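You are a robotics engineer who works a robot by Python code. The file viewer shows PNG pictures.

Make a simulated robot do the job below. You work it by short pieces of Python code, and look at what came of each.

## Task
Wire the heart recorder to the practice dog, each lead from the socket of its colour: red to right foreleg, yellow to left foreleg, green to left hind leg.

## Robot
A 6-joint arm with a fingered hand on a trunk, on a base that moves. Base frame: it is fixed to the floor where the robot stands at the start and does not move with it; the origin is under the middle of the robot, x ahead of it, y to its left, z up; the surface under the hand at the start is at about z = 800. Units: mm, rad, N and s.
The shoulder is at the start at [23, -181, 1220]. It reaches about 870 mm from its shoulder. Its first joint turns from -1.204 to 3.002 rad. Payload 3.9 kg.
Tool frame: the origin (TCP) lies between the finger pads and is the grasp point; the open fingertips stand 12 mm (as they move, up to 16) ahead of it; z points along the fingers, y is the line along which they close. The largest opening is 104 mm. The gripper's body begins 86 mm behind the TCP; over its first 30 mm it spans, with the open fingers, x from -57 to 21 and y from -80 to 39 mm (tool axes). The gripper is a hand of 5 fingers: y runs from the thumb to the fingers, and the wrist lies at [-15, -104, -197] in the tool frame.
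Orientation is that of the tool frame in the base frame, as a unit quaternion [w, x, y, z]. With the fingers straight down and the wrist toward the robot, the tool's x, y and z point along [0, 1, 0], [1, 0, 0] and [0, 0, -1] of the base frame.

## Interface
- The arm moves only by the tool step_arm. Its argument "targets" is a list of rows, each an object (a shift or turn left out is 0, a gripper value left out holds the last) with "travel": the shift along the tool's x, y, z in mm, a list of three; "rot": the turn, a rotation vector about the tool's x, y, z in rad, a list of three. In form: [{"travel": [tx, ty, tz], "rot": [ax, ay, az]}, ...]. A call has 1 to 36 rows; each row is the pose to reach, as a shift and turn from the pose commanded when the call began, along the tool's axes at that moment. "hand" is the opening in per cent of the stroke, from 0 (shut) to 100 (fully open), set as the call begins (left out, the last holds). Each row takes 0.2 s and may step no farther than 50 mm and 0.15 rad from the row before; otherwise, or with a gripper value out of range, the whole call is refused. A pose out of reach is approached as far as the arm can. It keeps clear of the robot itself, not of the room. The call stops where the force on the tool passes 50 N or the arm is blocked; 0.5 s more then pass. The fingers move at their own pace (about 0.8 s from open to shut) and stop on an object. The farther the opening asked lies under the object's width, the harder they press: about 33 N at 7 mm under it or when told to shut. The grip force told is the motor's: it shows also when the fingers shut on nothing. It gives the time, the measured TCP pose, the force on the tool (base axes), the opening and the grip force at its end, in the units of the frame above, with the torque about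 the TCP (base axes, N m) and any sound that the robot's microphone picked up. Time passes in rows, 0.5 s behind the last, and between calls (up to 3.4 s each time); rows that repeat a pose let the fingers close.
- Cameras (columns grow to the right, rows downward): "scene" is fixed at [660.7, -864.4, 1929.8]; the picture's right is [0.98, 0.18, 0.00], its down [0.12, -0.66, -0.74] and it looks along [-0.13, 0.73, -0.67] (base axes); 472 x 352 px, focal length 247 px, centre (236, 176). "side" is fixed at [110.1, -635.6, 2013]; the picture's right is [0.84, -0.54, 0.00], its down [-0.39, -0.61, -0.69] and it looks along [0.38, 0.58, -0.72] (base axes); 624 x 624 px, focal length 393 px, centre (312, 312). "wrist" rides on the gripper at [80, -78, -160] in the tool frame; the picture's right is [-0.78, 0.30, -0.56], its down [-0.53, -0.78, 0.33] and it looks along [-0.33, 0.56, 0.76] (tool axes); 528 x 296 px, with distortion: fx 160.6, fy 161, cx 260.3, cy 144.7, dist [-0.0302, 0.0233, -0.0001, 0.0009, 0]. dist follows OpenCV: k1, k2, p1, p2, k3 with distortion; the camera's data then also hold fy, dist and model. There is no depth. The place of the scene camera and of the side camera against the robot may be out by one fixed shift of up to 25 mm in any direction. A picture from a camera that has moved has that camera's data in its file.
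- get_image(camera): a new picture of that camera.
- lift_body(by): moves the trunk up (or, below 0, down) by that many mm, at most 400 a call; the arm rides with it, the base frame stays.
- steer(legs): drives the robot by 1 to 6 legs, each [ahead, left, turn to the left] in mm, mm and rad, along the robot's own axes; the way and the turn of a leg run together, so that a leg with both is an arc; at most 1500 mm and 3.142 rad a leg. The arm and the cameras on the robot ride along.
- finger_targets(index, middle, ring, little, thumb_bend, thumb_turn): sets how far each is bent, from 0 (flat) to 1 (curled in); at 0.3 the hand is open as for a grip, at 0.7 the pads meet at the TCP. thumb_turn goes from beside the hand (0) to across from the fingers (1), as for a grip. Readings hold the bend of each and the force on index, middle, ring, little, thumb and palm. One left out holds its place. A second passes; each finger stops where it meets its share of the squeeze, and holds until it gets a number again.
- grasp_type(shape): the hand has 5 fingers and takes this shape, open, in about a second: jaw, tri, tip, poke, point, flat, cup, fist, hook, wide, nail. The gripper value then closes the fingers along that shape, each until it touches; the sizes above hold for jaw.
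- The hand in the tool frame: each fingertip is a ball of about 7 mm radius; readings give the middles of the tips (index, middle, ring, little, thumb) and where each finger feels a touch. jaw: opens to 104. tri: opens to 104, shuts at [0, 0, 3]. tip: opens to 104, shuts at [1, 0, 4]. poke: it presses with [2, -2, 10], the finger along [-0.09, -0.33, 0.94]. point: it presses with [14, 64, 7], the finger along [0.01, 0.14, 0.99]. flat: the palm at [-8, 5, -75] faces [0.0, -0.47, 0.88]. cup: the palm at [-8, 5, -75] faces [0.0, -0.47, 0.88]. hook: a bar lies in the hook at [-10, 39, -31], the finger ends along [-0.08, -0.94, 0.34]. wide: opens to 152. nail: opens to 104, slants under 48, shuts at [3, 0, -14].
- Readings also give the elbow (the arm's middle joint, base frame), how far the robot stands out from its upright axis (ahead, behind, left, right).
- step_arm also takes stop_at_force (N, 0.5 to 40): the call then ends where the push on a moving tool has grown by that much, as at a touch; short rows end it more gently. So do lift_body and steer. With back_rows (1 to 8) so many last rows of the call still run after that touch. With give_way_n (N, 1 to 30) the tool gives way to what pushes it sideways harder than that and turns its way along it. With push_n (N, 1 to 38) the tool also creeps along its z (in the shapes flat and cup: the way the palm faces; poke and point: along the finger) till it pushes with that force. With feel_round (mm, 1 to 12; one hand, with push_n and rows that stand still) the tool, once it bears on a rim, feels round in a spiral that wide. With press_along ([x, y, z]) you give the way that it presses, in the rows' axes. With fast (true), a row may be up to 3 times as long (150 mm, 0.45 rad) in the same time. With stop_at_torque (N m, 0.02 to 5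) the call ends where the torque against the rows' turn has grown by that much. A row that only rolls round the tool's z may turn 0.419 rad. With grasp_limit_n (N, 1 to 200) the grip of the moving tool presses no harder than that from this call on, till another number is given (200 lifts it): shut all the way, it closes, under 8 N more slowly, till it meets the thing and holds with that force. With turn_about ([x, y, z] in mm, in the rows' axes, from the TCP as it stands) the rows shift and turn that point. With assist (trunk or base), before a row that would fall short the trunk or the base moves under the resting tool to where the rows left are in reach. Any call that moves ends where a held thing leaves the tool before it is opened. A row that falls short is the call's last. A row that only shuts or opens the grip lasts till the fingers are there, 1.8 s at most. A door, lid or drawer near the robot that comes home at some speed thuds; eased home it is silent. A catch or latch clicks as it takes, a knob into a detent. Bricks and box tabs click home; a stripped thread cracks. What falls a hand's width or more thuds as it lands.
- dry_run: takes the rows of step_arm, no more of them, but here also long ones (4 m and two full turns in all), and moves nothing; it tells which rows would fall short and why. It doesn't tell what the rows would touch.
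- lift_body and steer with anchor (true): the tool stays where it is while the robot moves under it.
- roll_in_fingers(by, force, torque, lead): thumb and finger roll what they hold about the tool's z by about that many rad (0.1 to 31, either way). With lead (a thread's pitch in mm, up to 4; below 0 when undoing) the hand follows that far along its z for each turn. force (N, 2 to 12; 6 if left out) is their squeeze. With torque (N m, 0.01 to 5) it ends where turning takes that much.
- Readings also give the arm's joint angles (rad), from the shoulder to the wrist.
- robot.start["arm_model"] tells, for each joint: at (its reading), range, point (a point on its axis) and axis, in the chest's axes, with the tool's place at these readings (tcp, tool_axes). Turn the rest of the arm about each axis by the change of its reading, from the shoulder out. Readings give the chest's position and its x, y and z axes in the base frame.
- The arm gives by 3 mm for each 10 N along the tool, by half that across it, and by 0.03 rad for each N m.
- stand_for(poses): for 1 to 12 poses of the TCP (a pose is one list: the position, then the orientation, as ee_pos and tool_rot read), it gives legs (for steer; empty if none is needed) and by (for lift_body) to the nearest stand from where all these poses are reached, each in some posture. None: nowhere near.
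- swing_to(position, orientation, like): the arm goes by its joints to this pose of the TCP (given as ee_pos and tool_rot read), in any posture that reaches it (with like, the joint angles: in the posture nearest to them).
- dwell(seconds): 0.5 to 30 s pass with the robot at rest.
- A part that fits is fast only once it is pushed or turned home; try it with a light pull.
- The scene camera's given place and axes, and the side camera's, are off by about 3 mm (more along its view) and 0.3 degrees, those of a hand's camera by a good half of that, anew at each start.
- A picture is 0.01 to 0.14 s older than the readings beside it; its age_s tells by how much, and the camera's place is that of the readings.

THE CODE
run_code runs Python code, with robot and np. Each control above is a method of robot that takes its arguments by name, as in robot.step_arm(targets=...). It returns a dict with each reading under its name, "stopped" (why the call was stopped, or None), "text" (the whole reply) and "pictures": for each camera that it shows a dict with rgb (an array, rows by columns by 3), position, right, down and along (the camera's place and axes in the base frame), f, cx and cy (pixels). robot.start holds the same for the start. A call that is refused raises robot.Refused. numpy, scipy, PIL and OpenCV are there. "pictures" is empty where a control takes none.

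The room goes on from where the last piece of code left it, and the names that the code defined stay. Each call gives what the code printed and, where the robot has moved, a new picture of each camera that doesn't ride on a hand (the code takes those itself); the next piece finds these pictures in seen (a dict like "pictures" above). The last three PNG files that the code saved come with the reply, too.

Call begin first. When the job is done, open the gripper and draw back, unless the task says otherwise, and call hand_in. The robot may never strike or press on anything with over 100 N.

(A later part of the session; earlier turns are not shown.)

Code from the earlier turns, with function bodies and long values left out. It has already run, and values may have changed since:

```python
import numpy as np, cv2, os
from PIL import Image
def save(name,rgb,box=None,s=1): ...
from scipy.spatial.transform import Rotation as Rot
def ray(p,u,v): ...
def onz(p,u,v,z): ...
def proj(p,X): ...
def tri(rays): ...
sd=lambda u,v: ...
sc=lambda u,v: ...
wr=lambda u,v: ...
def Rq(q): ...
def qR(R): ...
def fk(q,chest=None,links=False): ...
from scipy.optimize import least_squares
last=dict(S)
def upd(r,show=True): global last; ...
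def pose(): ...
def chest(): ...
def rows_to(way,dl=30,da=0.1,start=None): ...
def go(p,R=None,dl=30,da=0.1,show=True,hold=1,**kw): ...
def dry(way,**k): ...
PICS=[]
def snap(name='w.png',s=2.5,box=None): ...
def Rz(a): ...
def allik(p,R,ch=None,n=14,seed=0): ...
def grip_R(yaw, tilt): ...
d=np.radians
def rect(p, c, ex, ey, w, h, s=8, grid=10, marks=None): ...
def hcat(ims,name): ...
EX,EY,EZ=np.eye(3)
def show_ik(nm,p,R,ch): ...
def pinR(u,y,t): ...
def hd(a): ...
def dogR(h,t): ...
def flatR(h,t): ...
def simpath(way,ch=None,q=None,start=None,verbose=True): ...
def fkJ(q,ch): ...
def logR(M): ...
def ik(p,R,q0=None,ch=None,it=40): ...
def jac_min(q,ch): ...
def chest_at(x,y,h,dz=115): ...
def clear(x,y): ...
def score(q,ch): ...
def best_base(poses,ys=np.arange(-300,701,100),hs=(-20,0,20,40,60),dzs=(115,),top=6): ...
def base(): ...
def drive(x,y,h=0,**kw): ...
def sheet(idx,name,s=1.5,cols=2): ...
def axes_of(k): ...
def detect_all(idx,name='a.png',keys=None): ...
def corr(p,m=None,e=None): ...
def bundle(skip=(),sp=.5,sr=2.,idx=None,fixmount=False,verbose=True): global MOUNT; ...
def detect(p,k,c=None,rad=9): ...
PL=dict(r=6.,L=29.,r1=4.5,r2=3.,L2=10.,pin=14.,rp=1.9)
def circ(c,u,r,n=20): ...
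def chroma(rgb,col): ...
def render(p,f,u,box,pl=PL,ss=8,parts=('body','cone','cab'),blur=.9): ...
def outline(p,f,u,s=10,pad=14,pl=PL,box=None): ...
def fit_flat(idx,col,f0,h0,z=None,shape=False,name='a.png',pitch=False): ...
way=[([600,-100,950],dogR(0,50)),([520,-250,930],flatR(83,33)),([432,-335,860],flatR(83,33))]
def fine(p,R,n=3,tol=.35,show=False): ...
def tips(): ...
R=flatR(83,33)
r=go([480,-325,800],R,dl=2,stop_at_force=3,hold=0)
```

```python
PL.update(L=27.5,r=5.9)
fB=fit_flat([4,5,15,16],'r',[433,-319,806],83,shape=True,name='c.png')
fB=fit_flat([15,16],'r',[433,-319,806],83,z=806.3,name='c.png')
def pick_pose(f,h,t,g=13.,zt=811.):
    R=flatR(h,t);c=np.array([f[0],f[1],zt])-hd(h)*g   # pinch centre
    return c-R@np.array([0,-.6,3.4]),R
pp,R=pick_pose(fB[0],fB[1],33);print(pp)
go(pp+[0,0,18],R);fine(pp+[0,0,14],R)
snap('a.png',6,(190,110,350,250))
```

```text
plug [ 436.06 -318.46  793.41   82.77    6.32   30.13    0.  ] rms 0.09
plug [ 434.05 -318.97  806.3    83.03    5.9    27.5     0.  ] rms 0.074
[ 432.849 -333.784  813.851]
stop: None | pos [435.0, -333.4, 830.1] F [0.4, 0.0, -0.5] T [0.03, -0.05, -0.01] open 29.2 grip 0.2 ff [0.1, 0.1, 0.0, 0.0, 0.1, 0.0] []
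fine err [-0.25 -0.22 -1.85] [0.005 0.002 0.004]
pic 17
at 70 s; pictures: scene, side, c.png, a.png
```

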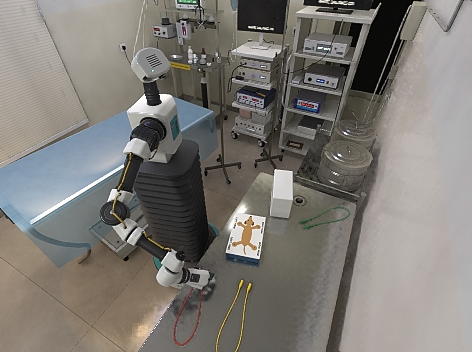

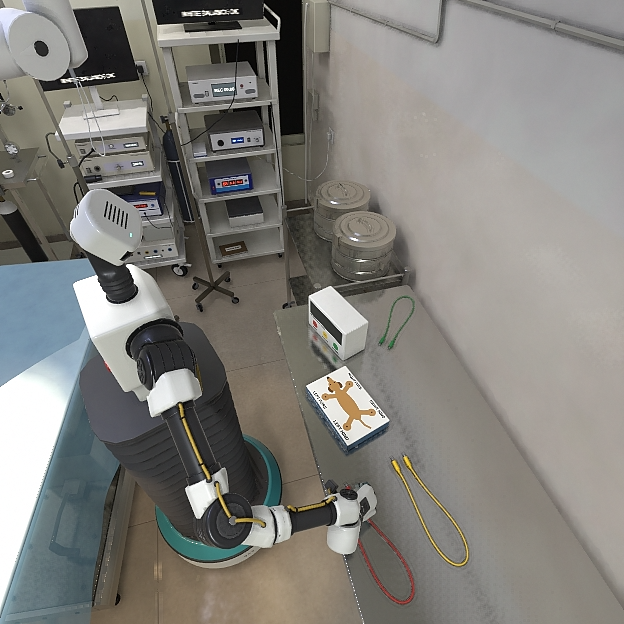

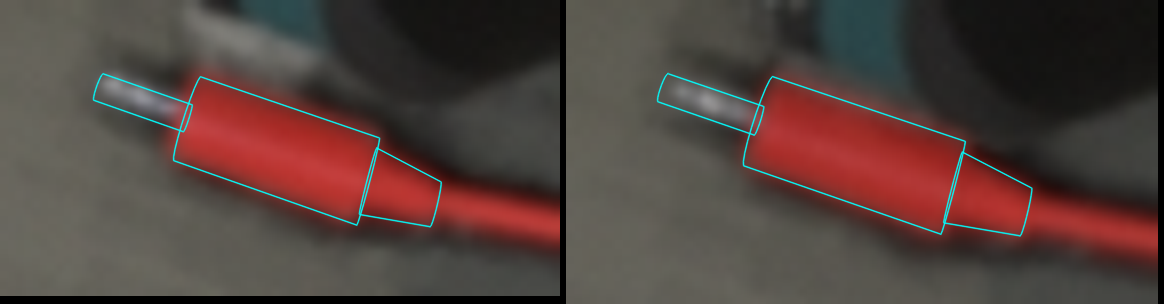

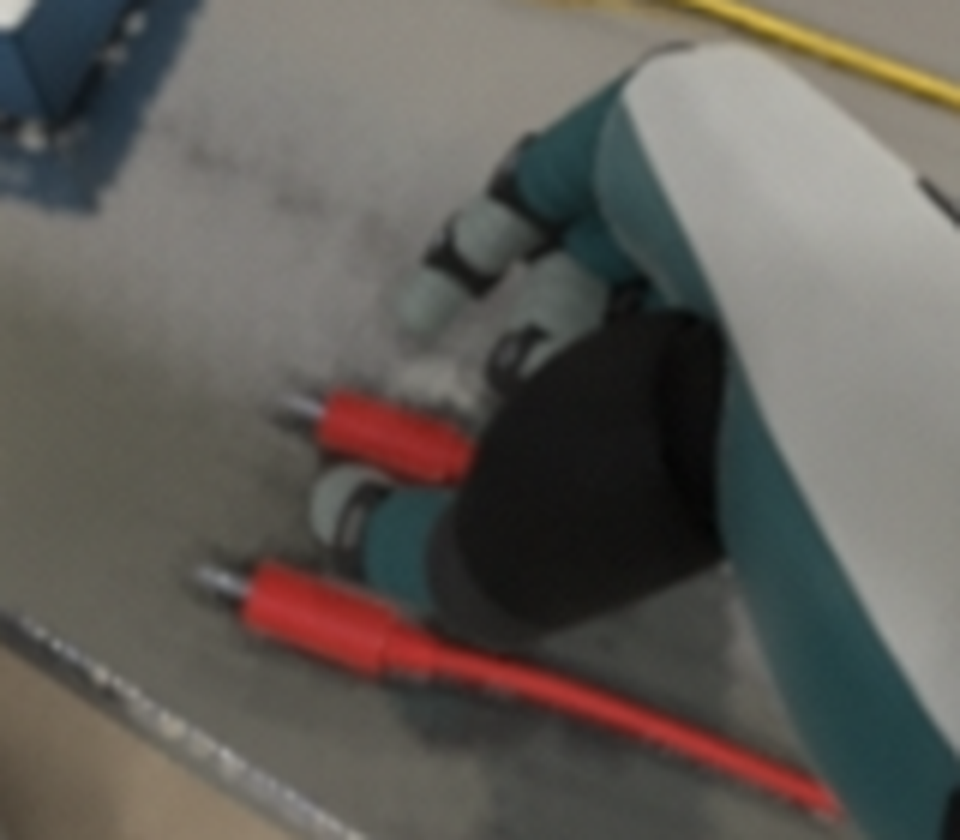

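```python
upd(robot.step_arm(targets=[{}]*4,hand=22));print(last['fingertips'],last['chest position'])
for k in range(4):
    r=go(pp+[0,0,14],R,hold=2,show=False);a,B=pose();print((a-pp-[0,0,14]).round(2),logR(B@R.T).round(4),r['chest position'],r['joint angles'])
upd(robot.dwell(seconds=1))
```

```text
stop: None | pos [432.6, -334.0, 826.1] F [0.2, 1.5, 0.6] T [0.0, -0.03, -0.04] open 22.2 grip 0.2 ff [0.0, 0.0, 0.0, 0.0, 0.0, 0.0] []
[[-0.4, 18.6, 3.4], [-9.2, -3.9, -47.0], [-24.5, -7.6, -55.1], [-37.2, -8.3, -60.3], [0.4, -20.0, 3.9]] [79.1, 142.2, 1336.2]
[1.55 0.68 1.85] [-0.002 -0.001 -0.005] [79.0, 142.3, 1336.2] [-0.374, 1.077, 0.0, 1.37, 2.096, -0.627, -0.527]
[-1.45  0.68 -0.95] [0.    0.001 0.005] [79.1, 142.1, 1336.2] [-0.363, 1.068, 0.0, 1.353, 2.1, -0.646, -0.548]
[-0.05 -2.32 -1.15] [-0.002  0.009 -0.003] [79.1, 142.2, 1336.2] [-0.361, 1.07, 0.0, 1.354, 2.08, -0.644, -0.522]
[ 0.75  1.08 -0.45] [ 0.002  0.002 -0.003] [79.1, 142.2, 1336.2] [-0.368, 1.072, 0.0, 1.363, 2.098, -0.635, -0.534]
stop: None | pos [433.6, -332.8, 827.3] F [-0.1, 0.3, 0.2] T [0.01, -0.01, 0.02] open 22.2 grip 0.2 ff [0.0, 0.0, 0.0, 0.1, 0.1, 0.0] []
at 75 s; pictures: scene, side
```

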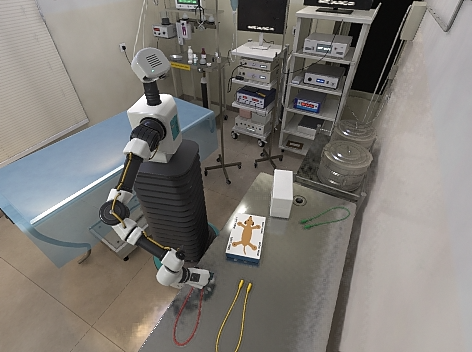

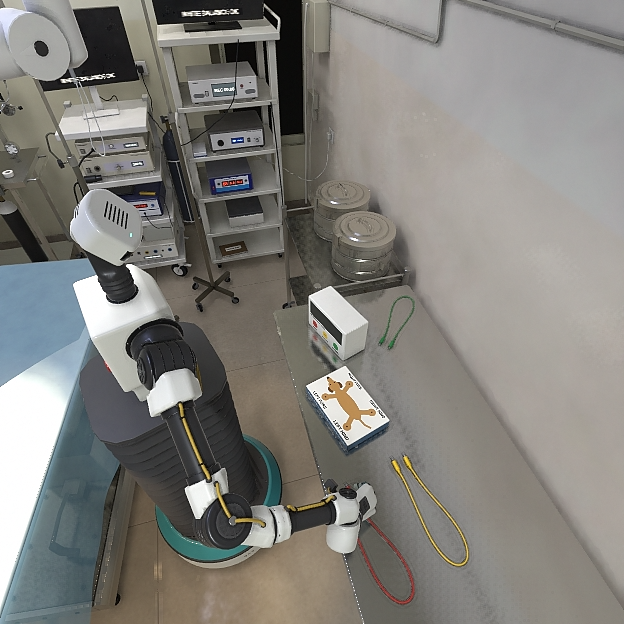

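```python
a0,B0=pose();cum=np.zeros(3)
for dv in [[0,.2,0]]*4+[[0,-.2,0]]*4+[[0,0,-1]]*3+[[0,0,1]]*3+[[0,0,0]]*2:
    r=upd(robot.step_arm(targets=[{'travel':dv}]*2),False);cum+=dv;a,B=pose();print(cum,(B0.T@(a-a0)-cum).round(2),logR(B0.T@B).round(4))
```

```text
[0.  0.2 0. ] [ 0.  -0.2  0. ] [0. 0. 0.]
[0.  0.4 0. ] [-0.13 -0.76 -0.44] [ 0.001 -0.002  0.003]
[0.  0.6 0. ] [-0.05 -1.07 -0.39] [ 0.001 -0.002  0.003]
[0.  0.8 0. ] [ 0.01 -0.65 -0.71] [ 0.001 -0.002  0.003]
[0.  0.6 0. ] [ 0.09 -0.46 -0.66] [ 0.001 -0.002  0.003]
[0.  0.4 0. ] [ 0.09 -0.26 -0.66] [-0.001  0.003  0.003]
[0.  0.2 0. ] [ 1.47 -0.82 -2.03] [0. 0. 0.]
[0. 0. 0.] [ 1.38 -0.7  -2.09] [0. 0. 0.]
[ 0.  0. -1.] [ 0.06 -1.39 -0.88] [0. 0. 0.]
[ 0.  0. -2.] [ 1.11 -1.81 -1.22] [0.001 0.001 0.003]
[ 0.  0. -3.] [ 0.57 -1.31 -2.24] [0. 0. 0.]
[ 0.  0. -2.] [ 0.58 -1.21 -3.23] [0. 0. 0.]
[ 0.  0. -1.] [-0.72 -0.93 -1.98] [0. 0. 0.]
[0. 0. 0.] [ 1.32  0.26 -1.41] [0.001 0.001 0.003]
[0. 0. 0.] [ 1.31  0.17 -1.42] [0. 0. 0.]
[0. 0. 0.] [ 1.31  0.17 -1.42] [0. 0. 0.]
at 84 s; pictures: scene, side
```

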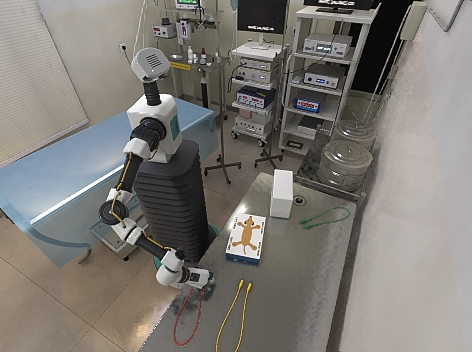

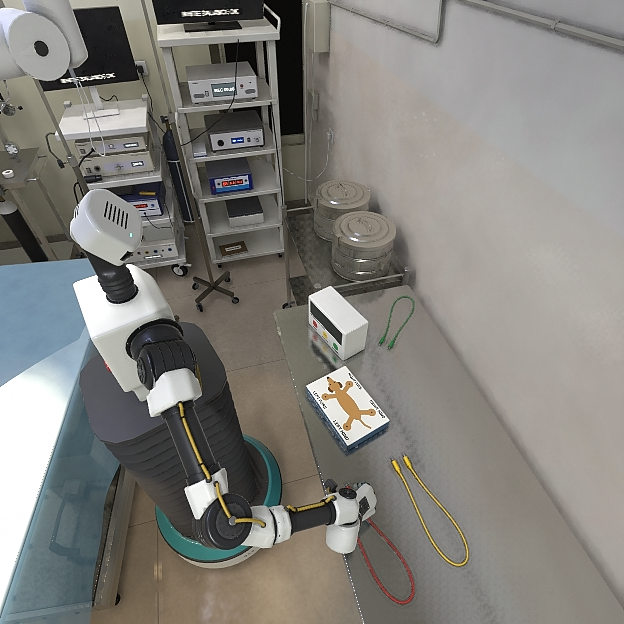

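```python
def qsnap():
    p=robot.get_image(camera='wrist')['pictures']['wrist'];p['tcp']=pose();return p
def shift(pa,pb,box):
    a=cv2.cvtColor(np.asarray(pa['rgb']).astype(np.uint8),cv2.COLOR_RGB2GRAY).astype(np.float32);b=cv2.cvtColor(np.asarray(pb['rgb']).astype(np.uint8),cv2.COLOR_RGB2GRAY).astype(np.float32)
    a=chroma(pa['rgb'],'r').astype(np.float32);b=chroma(pb['rgb'],'r').astype(np.float32)
    W=np.array([[1,0,box[0]],[0,1,box[1]]],np.float32)
    _,W=cv2.findTransformECC(a[box[1]:box[3],box[0]:box[2]],b,W,cv2.MOTION_TRANSLATION,(3,100,1e-6),None,3)
    return W[:,2]-box[:2]
X=np.array([392.5,-326,806.]);p0=qsnap();c0=corr(p0);uv0=proj(c0,X)[0];box=(int(uv0[0]-22),int(uv0[1]-11),int(uv0[0]+14),int(uv0[1]+14));a0,B0=pose();cum=np.zeros(3)
for dv in [[0,.3,0]]*4+[[0,-.3,0]]*4+[[1,0,0]]*3+[[-1,0,0]]*3:
    r=upd(robot.step_arm(targets=[{'travel':dv}]*2),False);cum+=dv;p=qsnap()
    print(cum,'seen',shift(p0,p,box).round(2),'by reading',(proj(corr(p),X)[0]-uv0).round(2),'by command',(proj(c0,X-B0@cum)[0]-uv0).round(2))
```

```text
[0.  0.3 0. ] seen [-0.34  0.41] by reading [ 0.1  -0.34] by command [-0.09  0.25]
[0.  0.6 0. ] seen [-0.5  1. ] by reading [0.14 1.19] by command [-0.18  0.51]
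[0.  0.9 0. ] seen [-0.49  1.01] by reading [0.2  1.24] by command [-0.27  0.76]
[0.  1.2 0. ] seen [-0.64  1.5 ] by reading [-0.03  1.18] by command [-0.35  1.02]
[0.  0.9 0. ] seen [0.25 1.36] by reading [0.98 1.57] by command [-0.27  0.76]
[0.  0.6 0. ] seen [0.   0.38] by reading [0.31 0.61] by command [-0.18  0.51]
[0.  0.3 0. ] seen [0.09 0.32] by reading [0.34 0.58] by command [-0.09  0.25]
[ 0. -0.  0.] seen [-0.    0.35] by reading [0.32 0.58] by command [0. 0.]
[ 1. -0.  0.] seen [0.01 0.39] by reading [0.32 0.61] by command [0.68 0.33]
[ 2. -0.  0.] seen [1.45 0.44] by reading [2.45 0.87] by command [1.35 0.65]
[ 3. -0.  0.] seen [2.07 0.82] by reading [2.48 0.91] by command [2.03 0.98]
[ 2. -0.  0.] seen [1.94 0.92] by reading [2.48 0.95] by command [1.35 0.65]
[ 1. -0.  0.] seen [0.11 0.58] by reading [0.95 0.29] by command [0.68 0.33]
[ 0. -0.  0.] seen [-0.11 -0.06] by reading [1.5  0.11] by command [0. 0.]
at 91 s; pictures: scene, side
```

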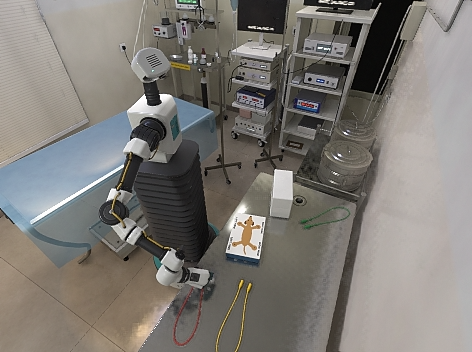

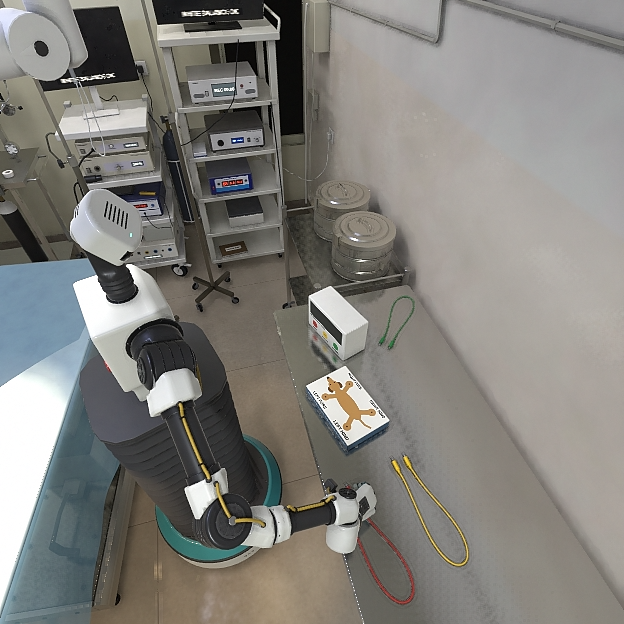

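```python
CMD=pose()
def blend(tp,tR,g):
    a,B=pose();return tp+g*(a-tp),tR@Rot.from_rotvec(g*logR(tR.T@B)).as_matrix()
def run_way(way,dl=30,da=.1,hold=1,show=True,g=.3,**kw):
    global CMD
    rows=rows_to(way,dl,da,start=CMD);assert len(rows)+hold<=36,len(rows)
    r=upd(robot.step_arm(targets=rows+[rows[-1]]*hold,**kw),show)
    tp,tR=np.array(way[-1][0],float),way[-1][1]
    if r['stopped'] or 'push_n' in kw or 'give_way_n' in kw or np.linalg.norm(pose()[0]-tp)>5: CMD=pose()
    else: CMD=blend(tp,tR,g if np.linalg.norm(r['force'])<2.5 else 0)
    return r
def go(p,R=None,dl=30,da=.1,hold=1,**kw):
    p=np.array(p,float);R=CMD[1] if R is None else R
    for _ in range(8):
        n=len(rows_to([(p,R)],dl,da,start=CMD))
        if n+hold<=36: return run_way([(p,R)],dl,da,hold,**kw)
        f=30/n;r=run_way([(CMD[0]+(p-CMD[0])*f,CMD[1]@Rot.from_rotvec(f*Rot.from_matrix(CMD[1].T@R).as_rotvec()).as_matrix())],dl,da,0,**kw)
        if r['stopped']:return r
def sync():
    global CMD;CMD=pose()
def hand(h,n=4,**kw): return upd(robot.step_arm(targets=[{}]*n,hand=h,**kw))
for dz in (12,10,8): go(pp+[0,0,dz],R,show=False);print((pose()[0]-pp).round(2))
r=go(pp+[0,0,-5],R,dl=1,stop_at_force=3,hold=0);print(r.get('touch'),tips()[[0,4]])
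snap('a.png',6,(190,110,350,250))
```

```text
[ 0.75 -0.52 11.05]
[0.55 1.18 9.65]
[ 1.05 -0.32  9.05]
stop: stopped in row 13: the force on the tool changed by as much as was asked; the commanded pose now lies on the row's line, as far along as the tool got | pos [433.2, -334.1, 812.9] F [-1.4, -1.0, 2.1] T [0.03, 0.01, 0.01] open 23.6 grip 0.0 ff [0.0, 0.0, 0.0, 0.1, 1.9, 0.0] []
[None, None, None, None, [-4.4, -21.1, 10.6]] [[ 451.854 -334.741  809.853]
 [ 413.62  -329.357  809.818]]
pic 18
at 96 s; pictures: scene, side, a.png
```

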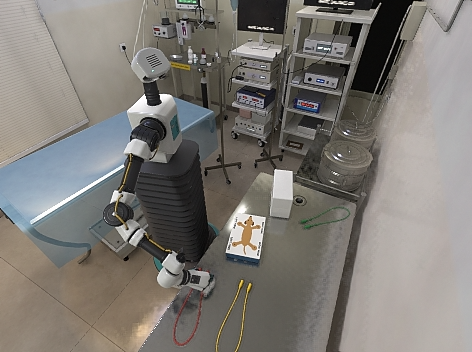

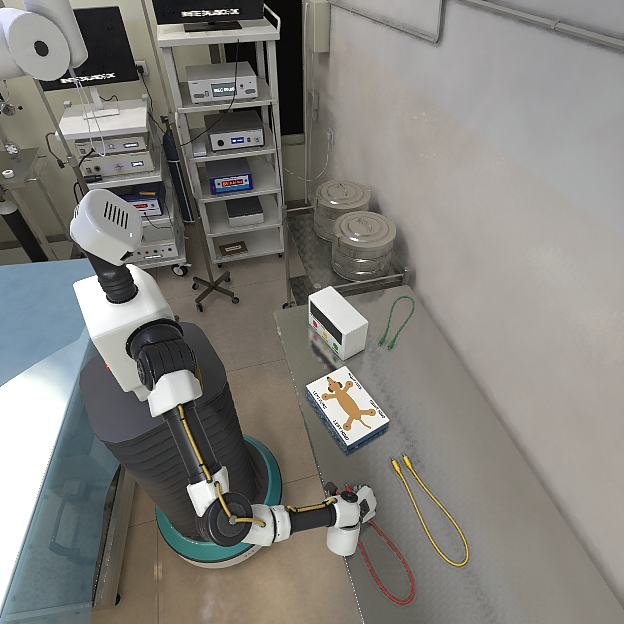

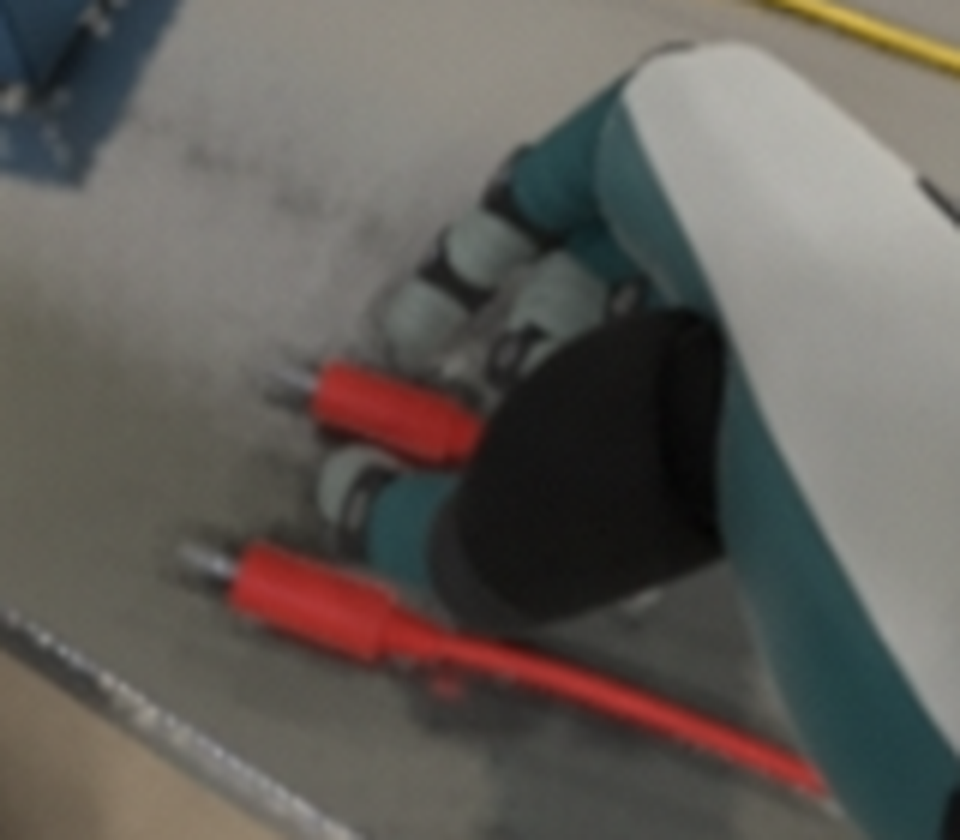

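```python
r=hand(0,8,grasp_limit_n=10);print(r['touch'],r['fingertips'],r['bend'])
snap('a.png',6,(190,110,350,250))
```

```text
stop: None | pos [432.9, -333.9, 812.4] F [-0.3, -0.2, 0.6] T [0.02, -0.01, -0.02] open 9.5 grip 4.4 ff [3.6, 0.1, 0.0, 0.1, 4.7, 0.0] []
[[0.3, 3.9, 4.1], None, None, None, [-0.4, -8.3, 5.2]] [[0.8, 9.6, 4.2], [-8.9, -3.5, -55.6], [-24.9, -5.7, -63.1], [-36.5, -6.4, -68.2], [1.5, -12.7, 2.9]] [0.68, 0.99, 1.0, 1.0, 0.66, 1.0]
pic 19
at 99 s; pictures: scene, side, a.png
```

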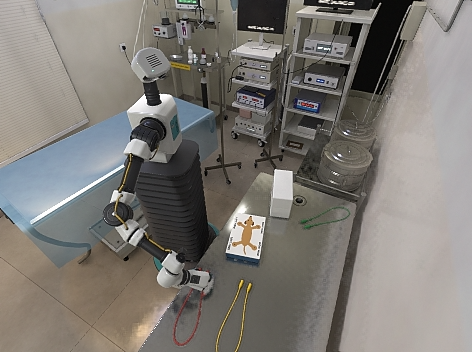

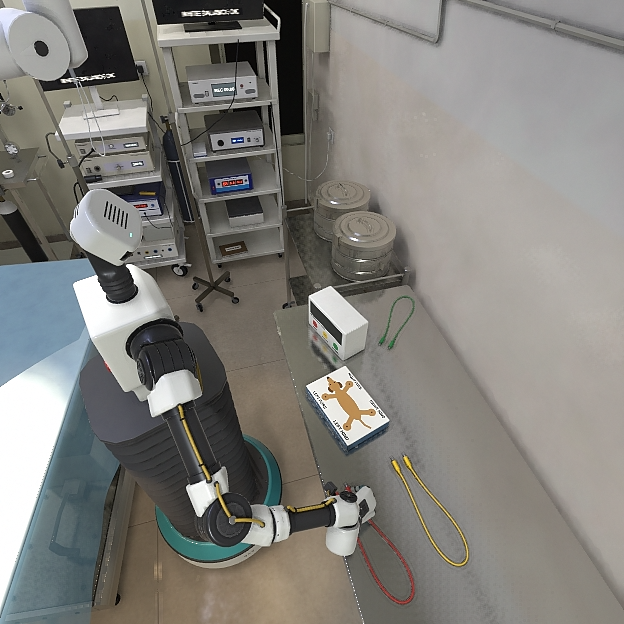

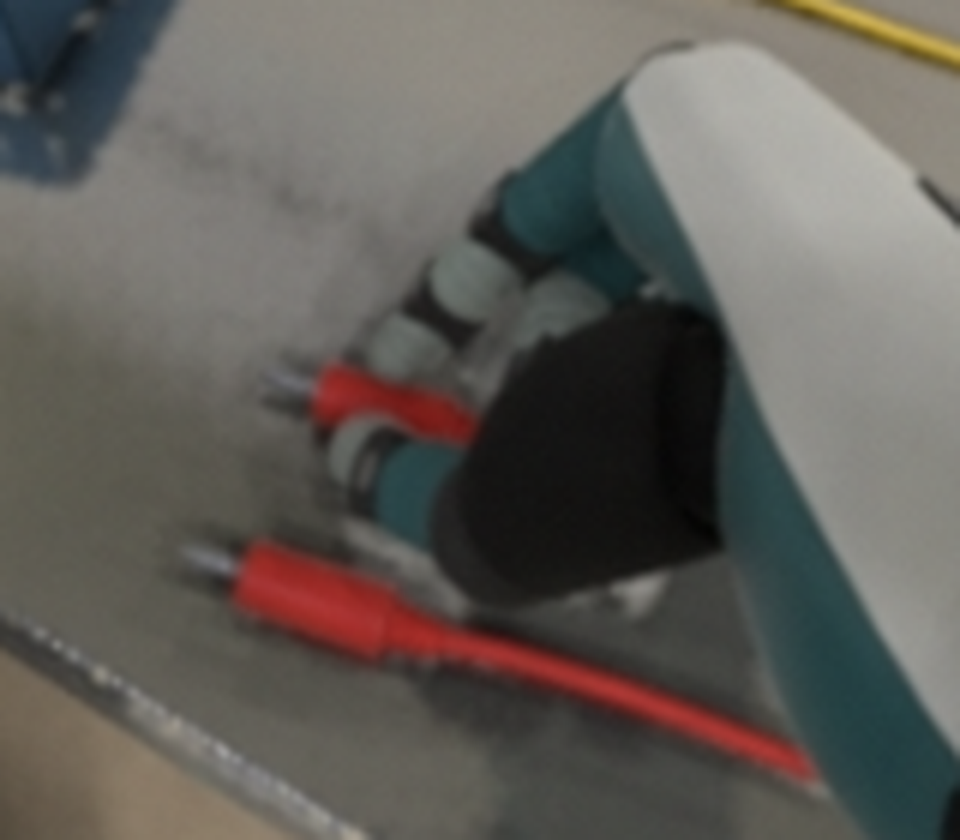

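```python
r=hand(0,8,grasp_limit_n=25);print(r['touch'],r['fingertips'])
snap(None);GRASP=pose()
go(CMD[0]+[0,0,30],dl=6);print(last['touch'],last['fingertips'])
snap(None)
def crops(idx,name,box=(215,130,305,210),s=7):
    hcat([Image.fromarray(np.asarray(PICS[i]['rgb']).astype(np.uint8)).crop(box).resize(((box[2]-box[0])*s,(box[3]-box[1])*s),Image.BICUBIC) for i in idx],name)
crops([-3,-2,-1],'a.png')
```

```text
stop: None | pos [433.0, -333.9, 812.5] F [0.4, -0.1, 0.4] T [0.01, -0.02, 0.03] open 8.2 grip 11.6 ff [9.1, 0.0, 0.0, 0.1, 9.4, 0.0] []
[[-0.1, 3.9, 4.9], None, None, None, [0.2, -6.6, 4.1]] [[1.0, 7.9, 4.0], [-8.7, -1.5, -57.6], [-24.9, -4.6, -65.2], [-36.7, -5.3, -69.9], [1.0, -12.0, 3.3]]
pic 20
stop: None | pos [433.0, -333.8, 841.9] F [-0.3, 0.3, -0.9] T [0.02, 0.01, 0.03] open 8.1 grip 11.1 ff [8.6, 0.1, 0.0, 0.0, 8.7, 0.1] []
[[0.5, 4.3, 5.2], None, None, None, [0.9, -6.9, 4.0]] [[1.0, 7.9, 4.0], [-8.7, -1.5, -57.6], [-24.9, -4.6, -65.2], [-36.7, -5.3, -69.9], [1.0, -12.0, 3.3]]
pic 21
at 102 s; pictures: scene, side, a.png
```

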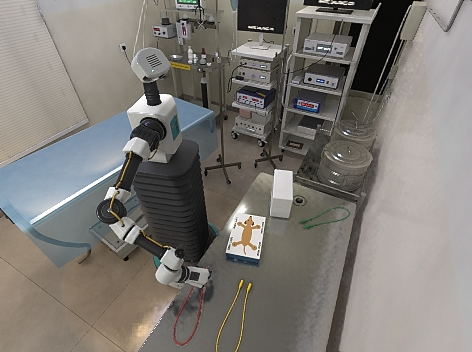

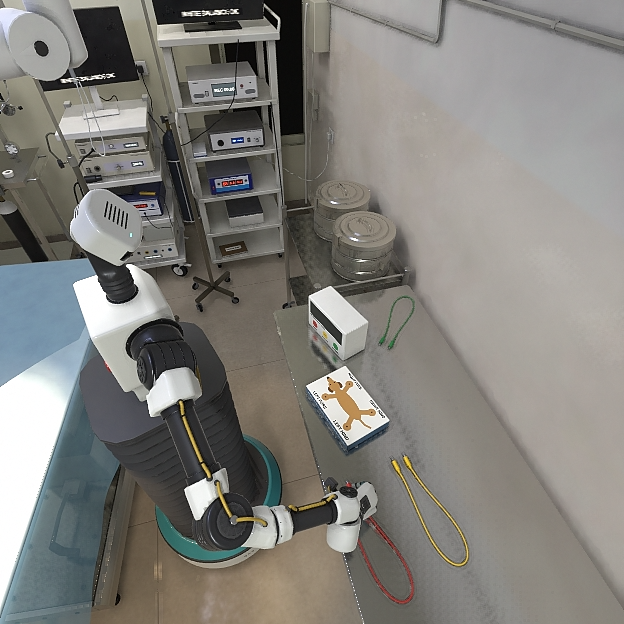

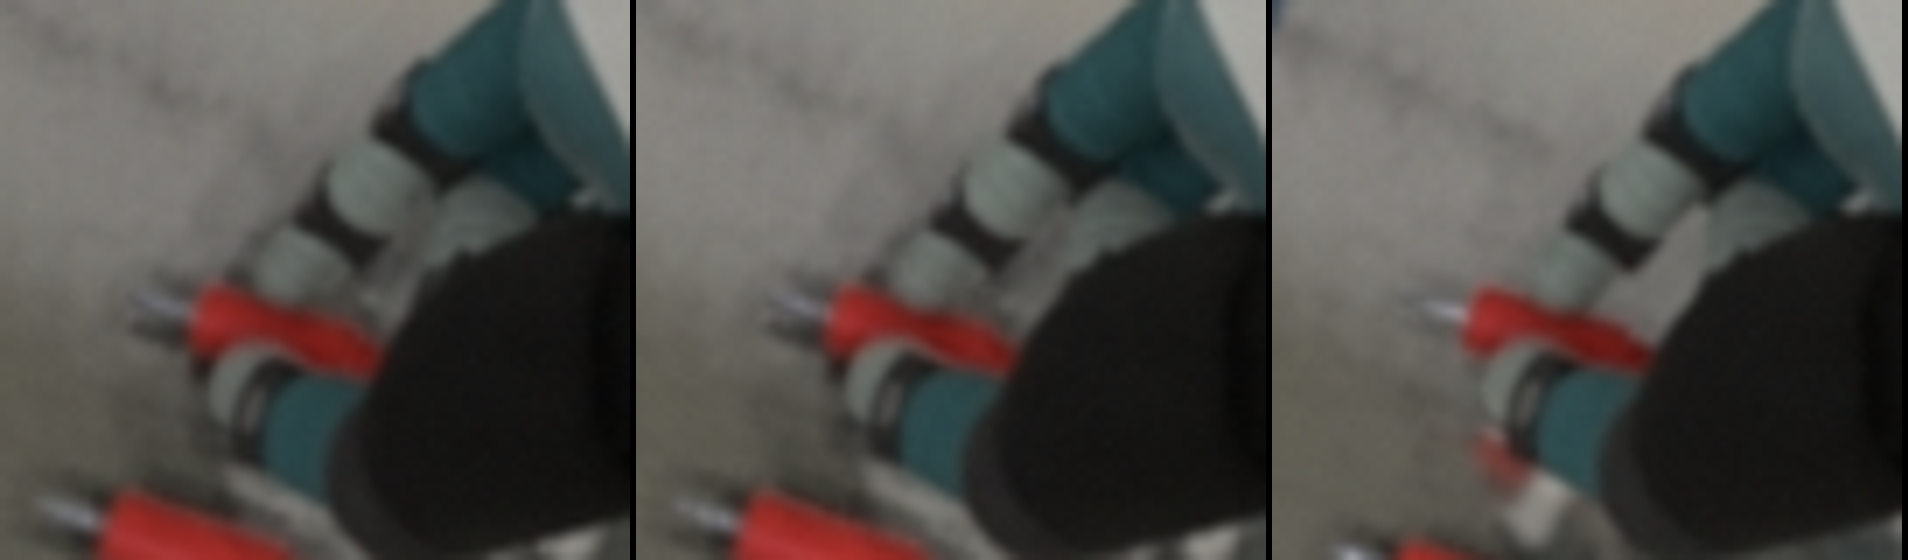

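```python
r=hand(0,6,grasp_limit_n=200);print(r['touch'],r['fingertips'])
snap(None)
way=[([450,-310,900],flatR(83,33)),([540,-190,930],pinR([.4,.6,-.7],hd(-35+0)*-1*-1,d(33)))]
def slerp(Ra,Rb,f): return Ra@Rot.from_rotvec(f*Rot.from_matrix(Ra.T@Rb).as_rotvec()).as_matrix()
Rd=dogR(10,33)
way=[([455,-310,900],flatR(83,33)),([540,-190,925],slerp(flatR(83,33),Rd,.5)),([630,-55,915],Rd),([638,-45,880],Rd)]
simpath(way);print(robot.dry_run(targets=rows_to(way,60,.25))['text'])
go(*way[0],dl=15);go(*way[1],dl=15,da=.06);snap('b.png');crops([-3,-2,-1],'a.png')
```

```text
stop: stopped in row 5: the held thing left the tool; the commanded pose is now the measured one | pos [433.1, -333.6, 841.9] F [-0.6, -0.3, -0.2] T [0.0, 0.05, -0.01] open 0.0 grip 6.7 ff [0.0, 0.0, 0.0, 0.0, 0.0, 0.0] []
Traceback (most recent call last):
  File "code31", line 2, in <module>
    r=hand(0,6,grasp_limit_n=200);print(r['touch'],r['fingertips'])
                                        ~^^^^^^^^^
KeyError: 'touch'
at 103 s; pictures: scene, side
```

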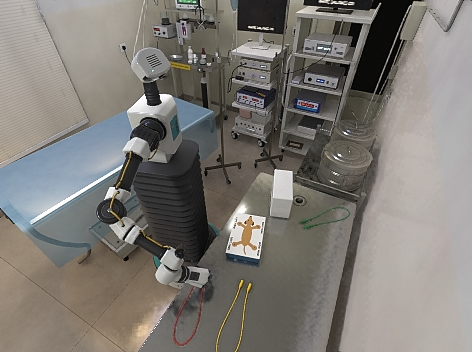

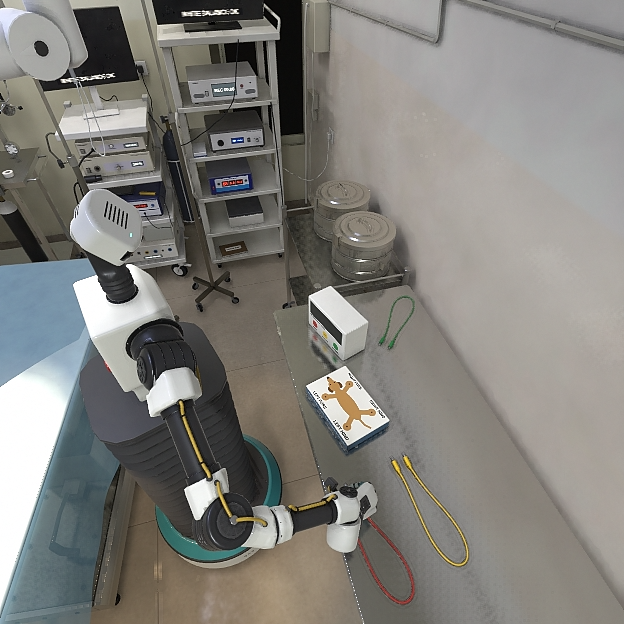

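```python
sync();hand(24,4,grasp_limit_n=25);snap('a.png',4,(120,80,420,296));print(last['fingertips'])
```

```text
stop: None | pos [433.1, -333.6, 841.9] F [0.2, 0.3, -0.1] T [0.02, -0.01, -0.01] open 26.5 grip 0.0 ff [0.1, 0.0, 0.1, 0.0, 0.0, 0.1] []
pic 22
[[1.3, 19.2, 4.1], [-9.5, -3.3, -47.0], [-24.4, -7.5, -55.2], [-37.5, -7.9, -61.9], [-0.5, -21.8, 3.9]]
at 105 s; pictures: scene, side, a.png
```

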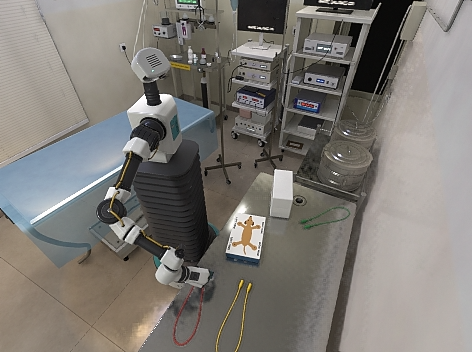

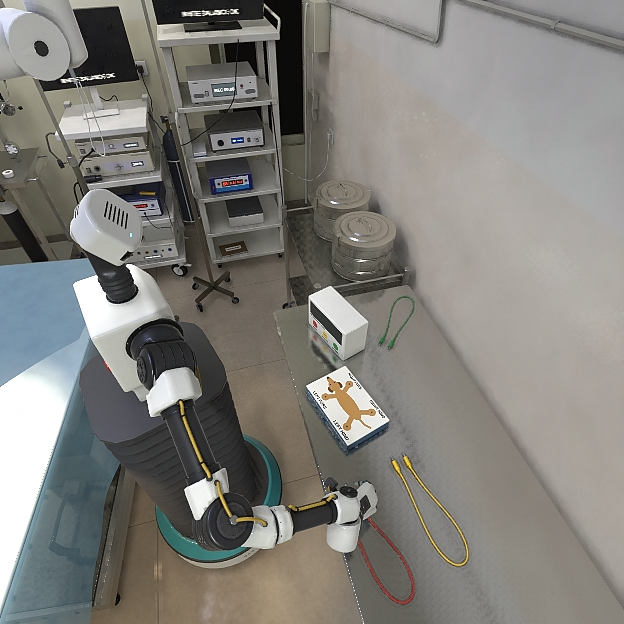

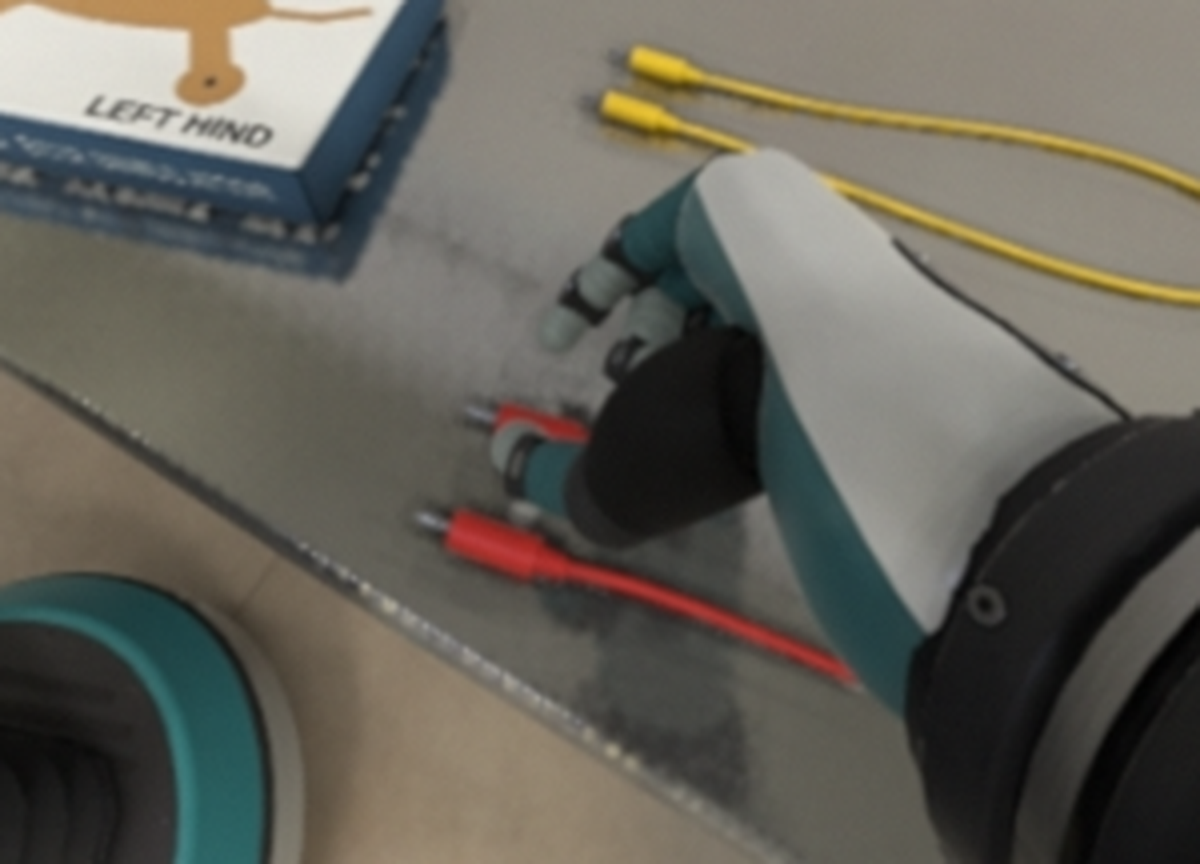

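```python
R=flatR(83,33)
go([480,-335,840],R);snap(None)
fB=fit_flat([len(PICS)-1],'r',[430,-319,806],80,z=806.5,name='c.png')
```

```text
stop: None | pos [481.0, -337.0, 838.2] F [0.4, -1.2, -0.1] T [-0.04, -0.01, -0.01] open 26.5 grip 0.1 ff [0.1, 0.1, 0.1, 0.1, 0.1, 0.0] []
pic 23
plug [ 432.51 -319.85  806.5    85.11    5.9    27.5     0.  ] rms 0.059
at 106 s; pictures: scene, side, c.png
```

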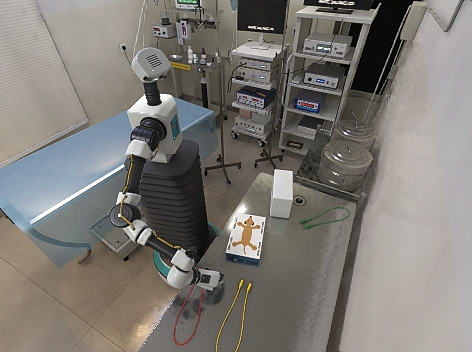

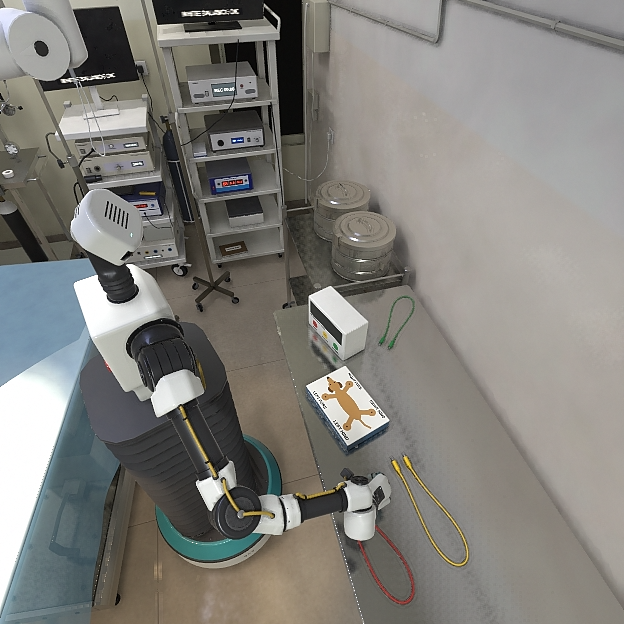

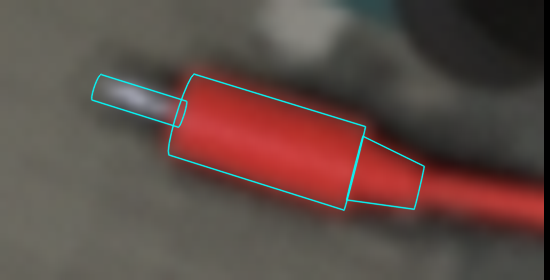

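```python
def rep():
    a,B=pose();T=last.get('touch') or [None]*5
    print('   z',a[2],'Fz',last.get('mean force',last['force']),'ff',last['finger forces'],'tips',np.array(last['fingertips'])[[0,4]].tolist(),'tipz',tips()[[0,4],2].round(1),'touch',[(t,round(float((B@t+a)[2]),1)) for t in T if t])
go([490,-325,835],R,show=False)
hand(12);go([490,-325,818],R,show=False);go([490,-325,800],R,dl=1,stop_at_force=3,hold=0,show=False);rep()
for k in range(3): go(CMD[0]-[0,0,1.2],R,hold=3,show=False,g=0);rep()
go([490,-325,835],R,show=False)
upd(robot.grasp_type(shape='nail'),False);hand(12,6)
go([490,-325,812],R,show=False,stop_at_force=3,dl=3);go([490,-325,790],R,dl=1,stop_at_force=3,hold=0,show=False);rep()
for k in range(2): go(CMD[0]-[0,0,1.2],R,hold=3,show=False,g=0);rep()
go([490,-325,835],R,show=False)
```

```text
stop: None | pos [491.0, -325.3, 836.6] F [0.6, -0.5, -0.9] T [-0.01, -0.02, 0.0] open 9.8 grip 0.0 ff [0.0, 0.1, 0.0, 0.1, 0.0, 0.0] []
   z 813.6 Fz [-0.7, 0.6, 0.0] ff [0.0, 0.0, 0.0, 0.0, 0.0, 0.0] tips [[1.4, 12.2, 4.3], [-0.3, -14.7, 3.5]] tipz [810.8 810.5] touch []
   z 813.1 Fz [-0.58, -0.61, 2.91] ff [0.0, 0.0, 0.0, 0.0, 3.9, 0.0] tips [[0.0, 12.6, 3.4], [0.7, -13.7, 2.5]] tipz [810.3 811.4] touch [([-5.8, -16.2, 12.4], 799.5)]
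   z 812.7 Fz [-1.12, -0.75, 3.99] ff [0.1, 0.1, 0.0, 0.0, 3.7, 0.0] tips [[0.0, 12.6, 3.4], [0.3, -14.3, 4.1]] tipz [809.8 809.4] touch [([-5.0, -16.1, 11.1], 800.7)]
   z 813.1 Fz [-1.33, -0.82, 7.87] ff [0.0, 0.0, 0.0, 0.0, 9.0, 0.1] tips [[0.0, 12.6, 3.4], [0.8, -14.4, 3.9]] tipz [810.3 810.3] touch [([-5.0, -16.4, 12.5], 799.9)]
stop: None | pos [491.8, -324.0, 832.6] F [0.3, 0.5, -0.3] T [0.01, 0.01, 0.0] open 12.2 grip 0.1 ff [0.0, 0.0, 0.1, 0.0, 0.1, 0.0] []
   z 793.6 Fz [0.7, 0.1, 0.8] ff [0.0, 0.0, 0.2, 0.0, 0.4, 0.0] tips [[2.6, 12.7, -13.4], [2.0, -13.7, -15.1]] tipz [806.3 807.3] touch [([-1.8, -17.6, -6.7], 798.2)]
   z 793.8 Fz [-0.5, 0.08, 2.25] ff [0.2, 0.0, 0.5, 0.0, 1.4, 0.1] tips [[2.6, 12.7, -13.4], [2.9, -14.2, -14.9]] tipz [806.5 807.9] touch [([-34.3, 25.0, -28.3], 798.9), ([-2.2, -15.5, -8.3], 799.5)]
   z 793.4 Fz [-0.11, -0.49, 4.28] ff [1.7, 0.0, 0.9, 0.2, 2.6, 0.0] tips [[3.4, 13.4, -13.8], [2.9, -14.2, -14.9]] tipz [806.9 807.4] touch [([-1.8, 16.9, -7.3], 798.7), ([-34.4, 23.8, -29.0], 799.3), ([-1.5, -16.5, -7.2], 798.6)]
at 129 s; pictures: scene, side
```

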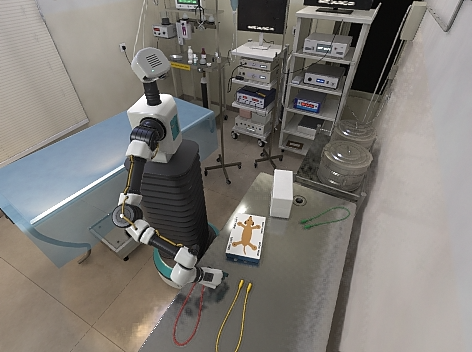

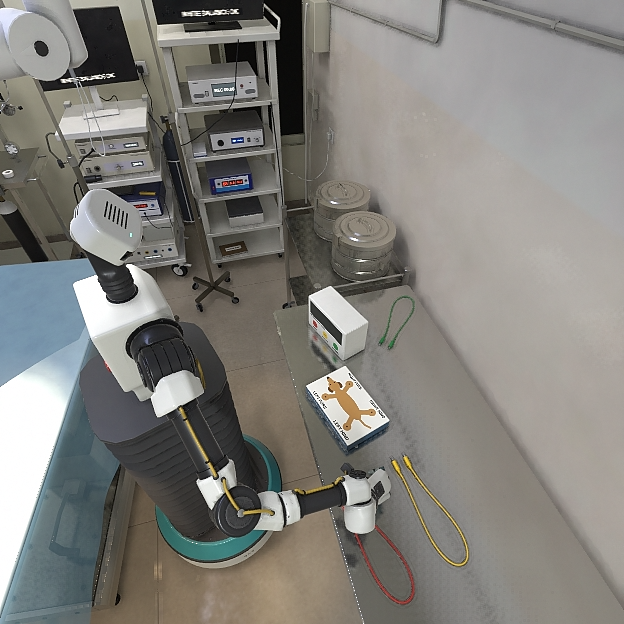

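```python
ZT=799.5;ZP=805.5
NC=np.array([2.8,-.5,-14.5])
def pick_pose(f,h,t,g=13.,zt=807.):
    R=flatR(h,t);c=np.array([f[0],f[1],zt])-hd(h)*g
    return c-R@NC,R
fB=fit_flat([23],'r',[430,-319,806],84,z=ZP,name=None)
pp,R=pick_pose(fB[0],fB[1],28);print(pp)
hand(22)
go(pp+[0,0,35],R);go(pp+[0,0,12],R,dl=8,show=False);go(pp+[0,0,6],R,dl=3,show=False);print((pose()[0]-pp).round(2))
r=go(pp+[0,0,-6],R,dl=1,stop_at_force=3,hold=0);rep()
snap(None);crops([-1],'a.png')
```

```text
plug [ 432.65 -319.74  805.5    85.14    5.9    27.5     0.  ] rms 0.06
[ 432.414 -328.413  792.883]
stop: None | pos [490.0, -324.4, 835.6] F [-0.3, 0.7, 0.4] T [-0.02, -0.02, -0.01] open 22.0 grip 0.0 ff [0.0, 0.0, 0.0, 0.0, 0.0, 0.0] []
stop: None | pos [433.3, -328.4, 829.8] F [0.9, -0.7, 0.4] T [-0.01, 0.0, -0.01] open 22.0 grip 0.0 ff [0.0, 0.0, 0.1, 0.1, 0.0, 0.0] []
[ 0.09 -1.69  8.52]
stop: stopped in row 3: the force on the tool changed by as much as was asked; the commanded pose now lies on the row's line, as far along as the tool got | pos [433.9, -330.1, 801.8] F [0.6, 1.0, 4.9] T [0.0, 0.2, -0.03] open 22.6 grip 0.1 ff [0.1, 0.1, 0.0, 0.0, 4.6, 0.0] []
   z 801.8 Fz [0.6, 1.0, 4.9] ff [0.1, 0.1, 0.0, 0.0, 4.6, 0.0] tips [[1.9, 18.0, -13.7], [2.2, -19.3, -15.3]] tipz [814.6 816.5] touch [([-3.7, -40.9, -13.2], 812.2)]
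pic 24
at 134 s; pictures: scene, side, a.png
```

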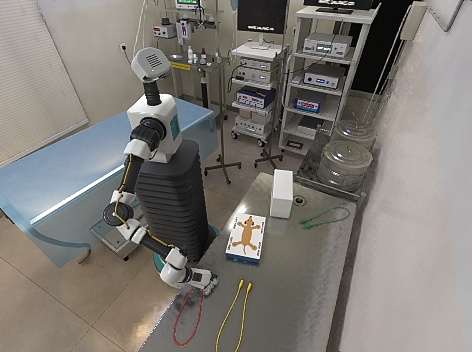

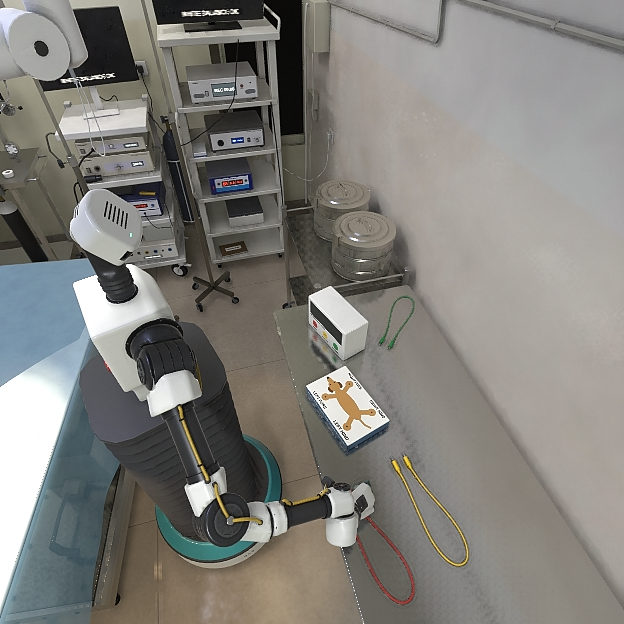

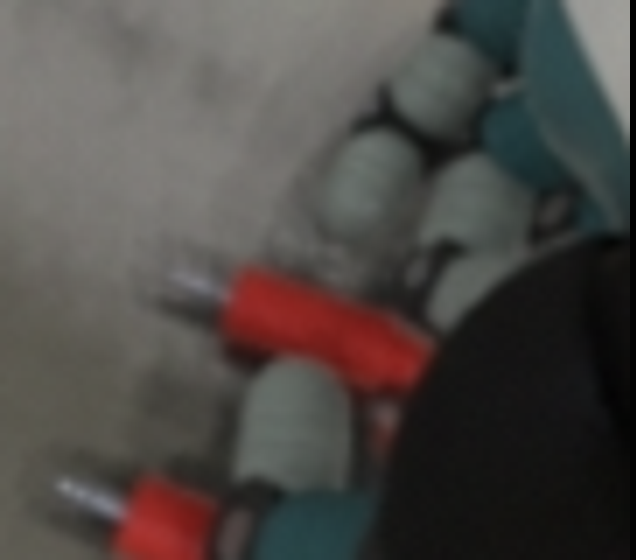

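```python
go(CMD[0]+[0,0,45],dl=10,show=False)
upd(robot.grasp_type(shape='tip'),False);hand(22,6)
def tip_pose(f,h,t,g=13.,zt=810.):
    R=flatR(h,t);c=np.array([f[0],f[1],zt])-hd(h)*g
    return c-R@np.array([0.5,-1,3.4]),R
tp,R=tip_pose(fB[0],fB[1],33)
go(tp+[0,0,15],R,dl=10,show=False);go(tp+[0,0,5],R,dl=4,show=False);go(tp+[0,0,-5],R,dl=1,stop_at_force=3,hold=0,show=False);rep();snap(None)
r=hand(0,8,grasp_limit_n=14);rep();snap(None)
z0=CMD[0][2]
if 5<r['opening']<14:
    go(CMD[0]+[0,0,5],dl=2);go(CMD[0]+[42,6,0],dl=6);go(CMD[0]+[0,0,-9],dl=1,stop_at_force=3,hold=0);hand(24,4)
    go(CMD[0]+[0,0,25],dl=6);go(CMD[0]+[45,0,5])
    snap('b.png',4,(120,80,420,296))
crops([-3,-2],'a.png')
```

```text
stop: None | pos [432.7, -328.3, 845.9] F [0.1, 0.2, -0.1] T [0.01, -0.02, -0.03] open 22.5 grip 0.0 ff [0.1, 0.0, 0.1, 0.0, 0.1, 0.1] []
   z 812.4 Fz [-0.6, 0.4, -0.2] ff [0.1, 0.0, 0.1, 0.0, 0.1, 0.0] tips [[-0.1, 18.9, 4.1], [-0.2, -18.6, 2.5]] tipz [809.  810.1] touch []
pic 25
stop: stopped in row 7: the held thing left the tool; the commanded pose is now the measured one | pos [433.7, -333.7, 814.9] F [-0.7, -1.0, 3.4] T [-0.03, 0.02, 0.01] open 0.0 grip 12.2 ff [0.1, 0.0, 0.0, 0.1, 0.1, 0.0] []
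   z 814.9 Fz [-0.59, 0.4, 3.41] ff [0.1, 0.0, 0.0, 0.1, 0.1, 0.0] tips [[1.4, 2.0, 3.0], [-5.8, -3.7, 1.9]] tipz [813.2 810.1] touch []
pic 26
at 146 s; pictures: scene, side, a.png
```

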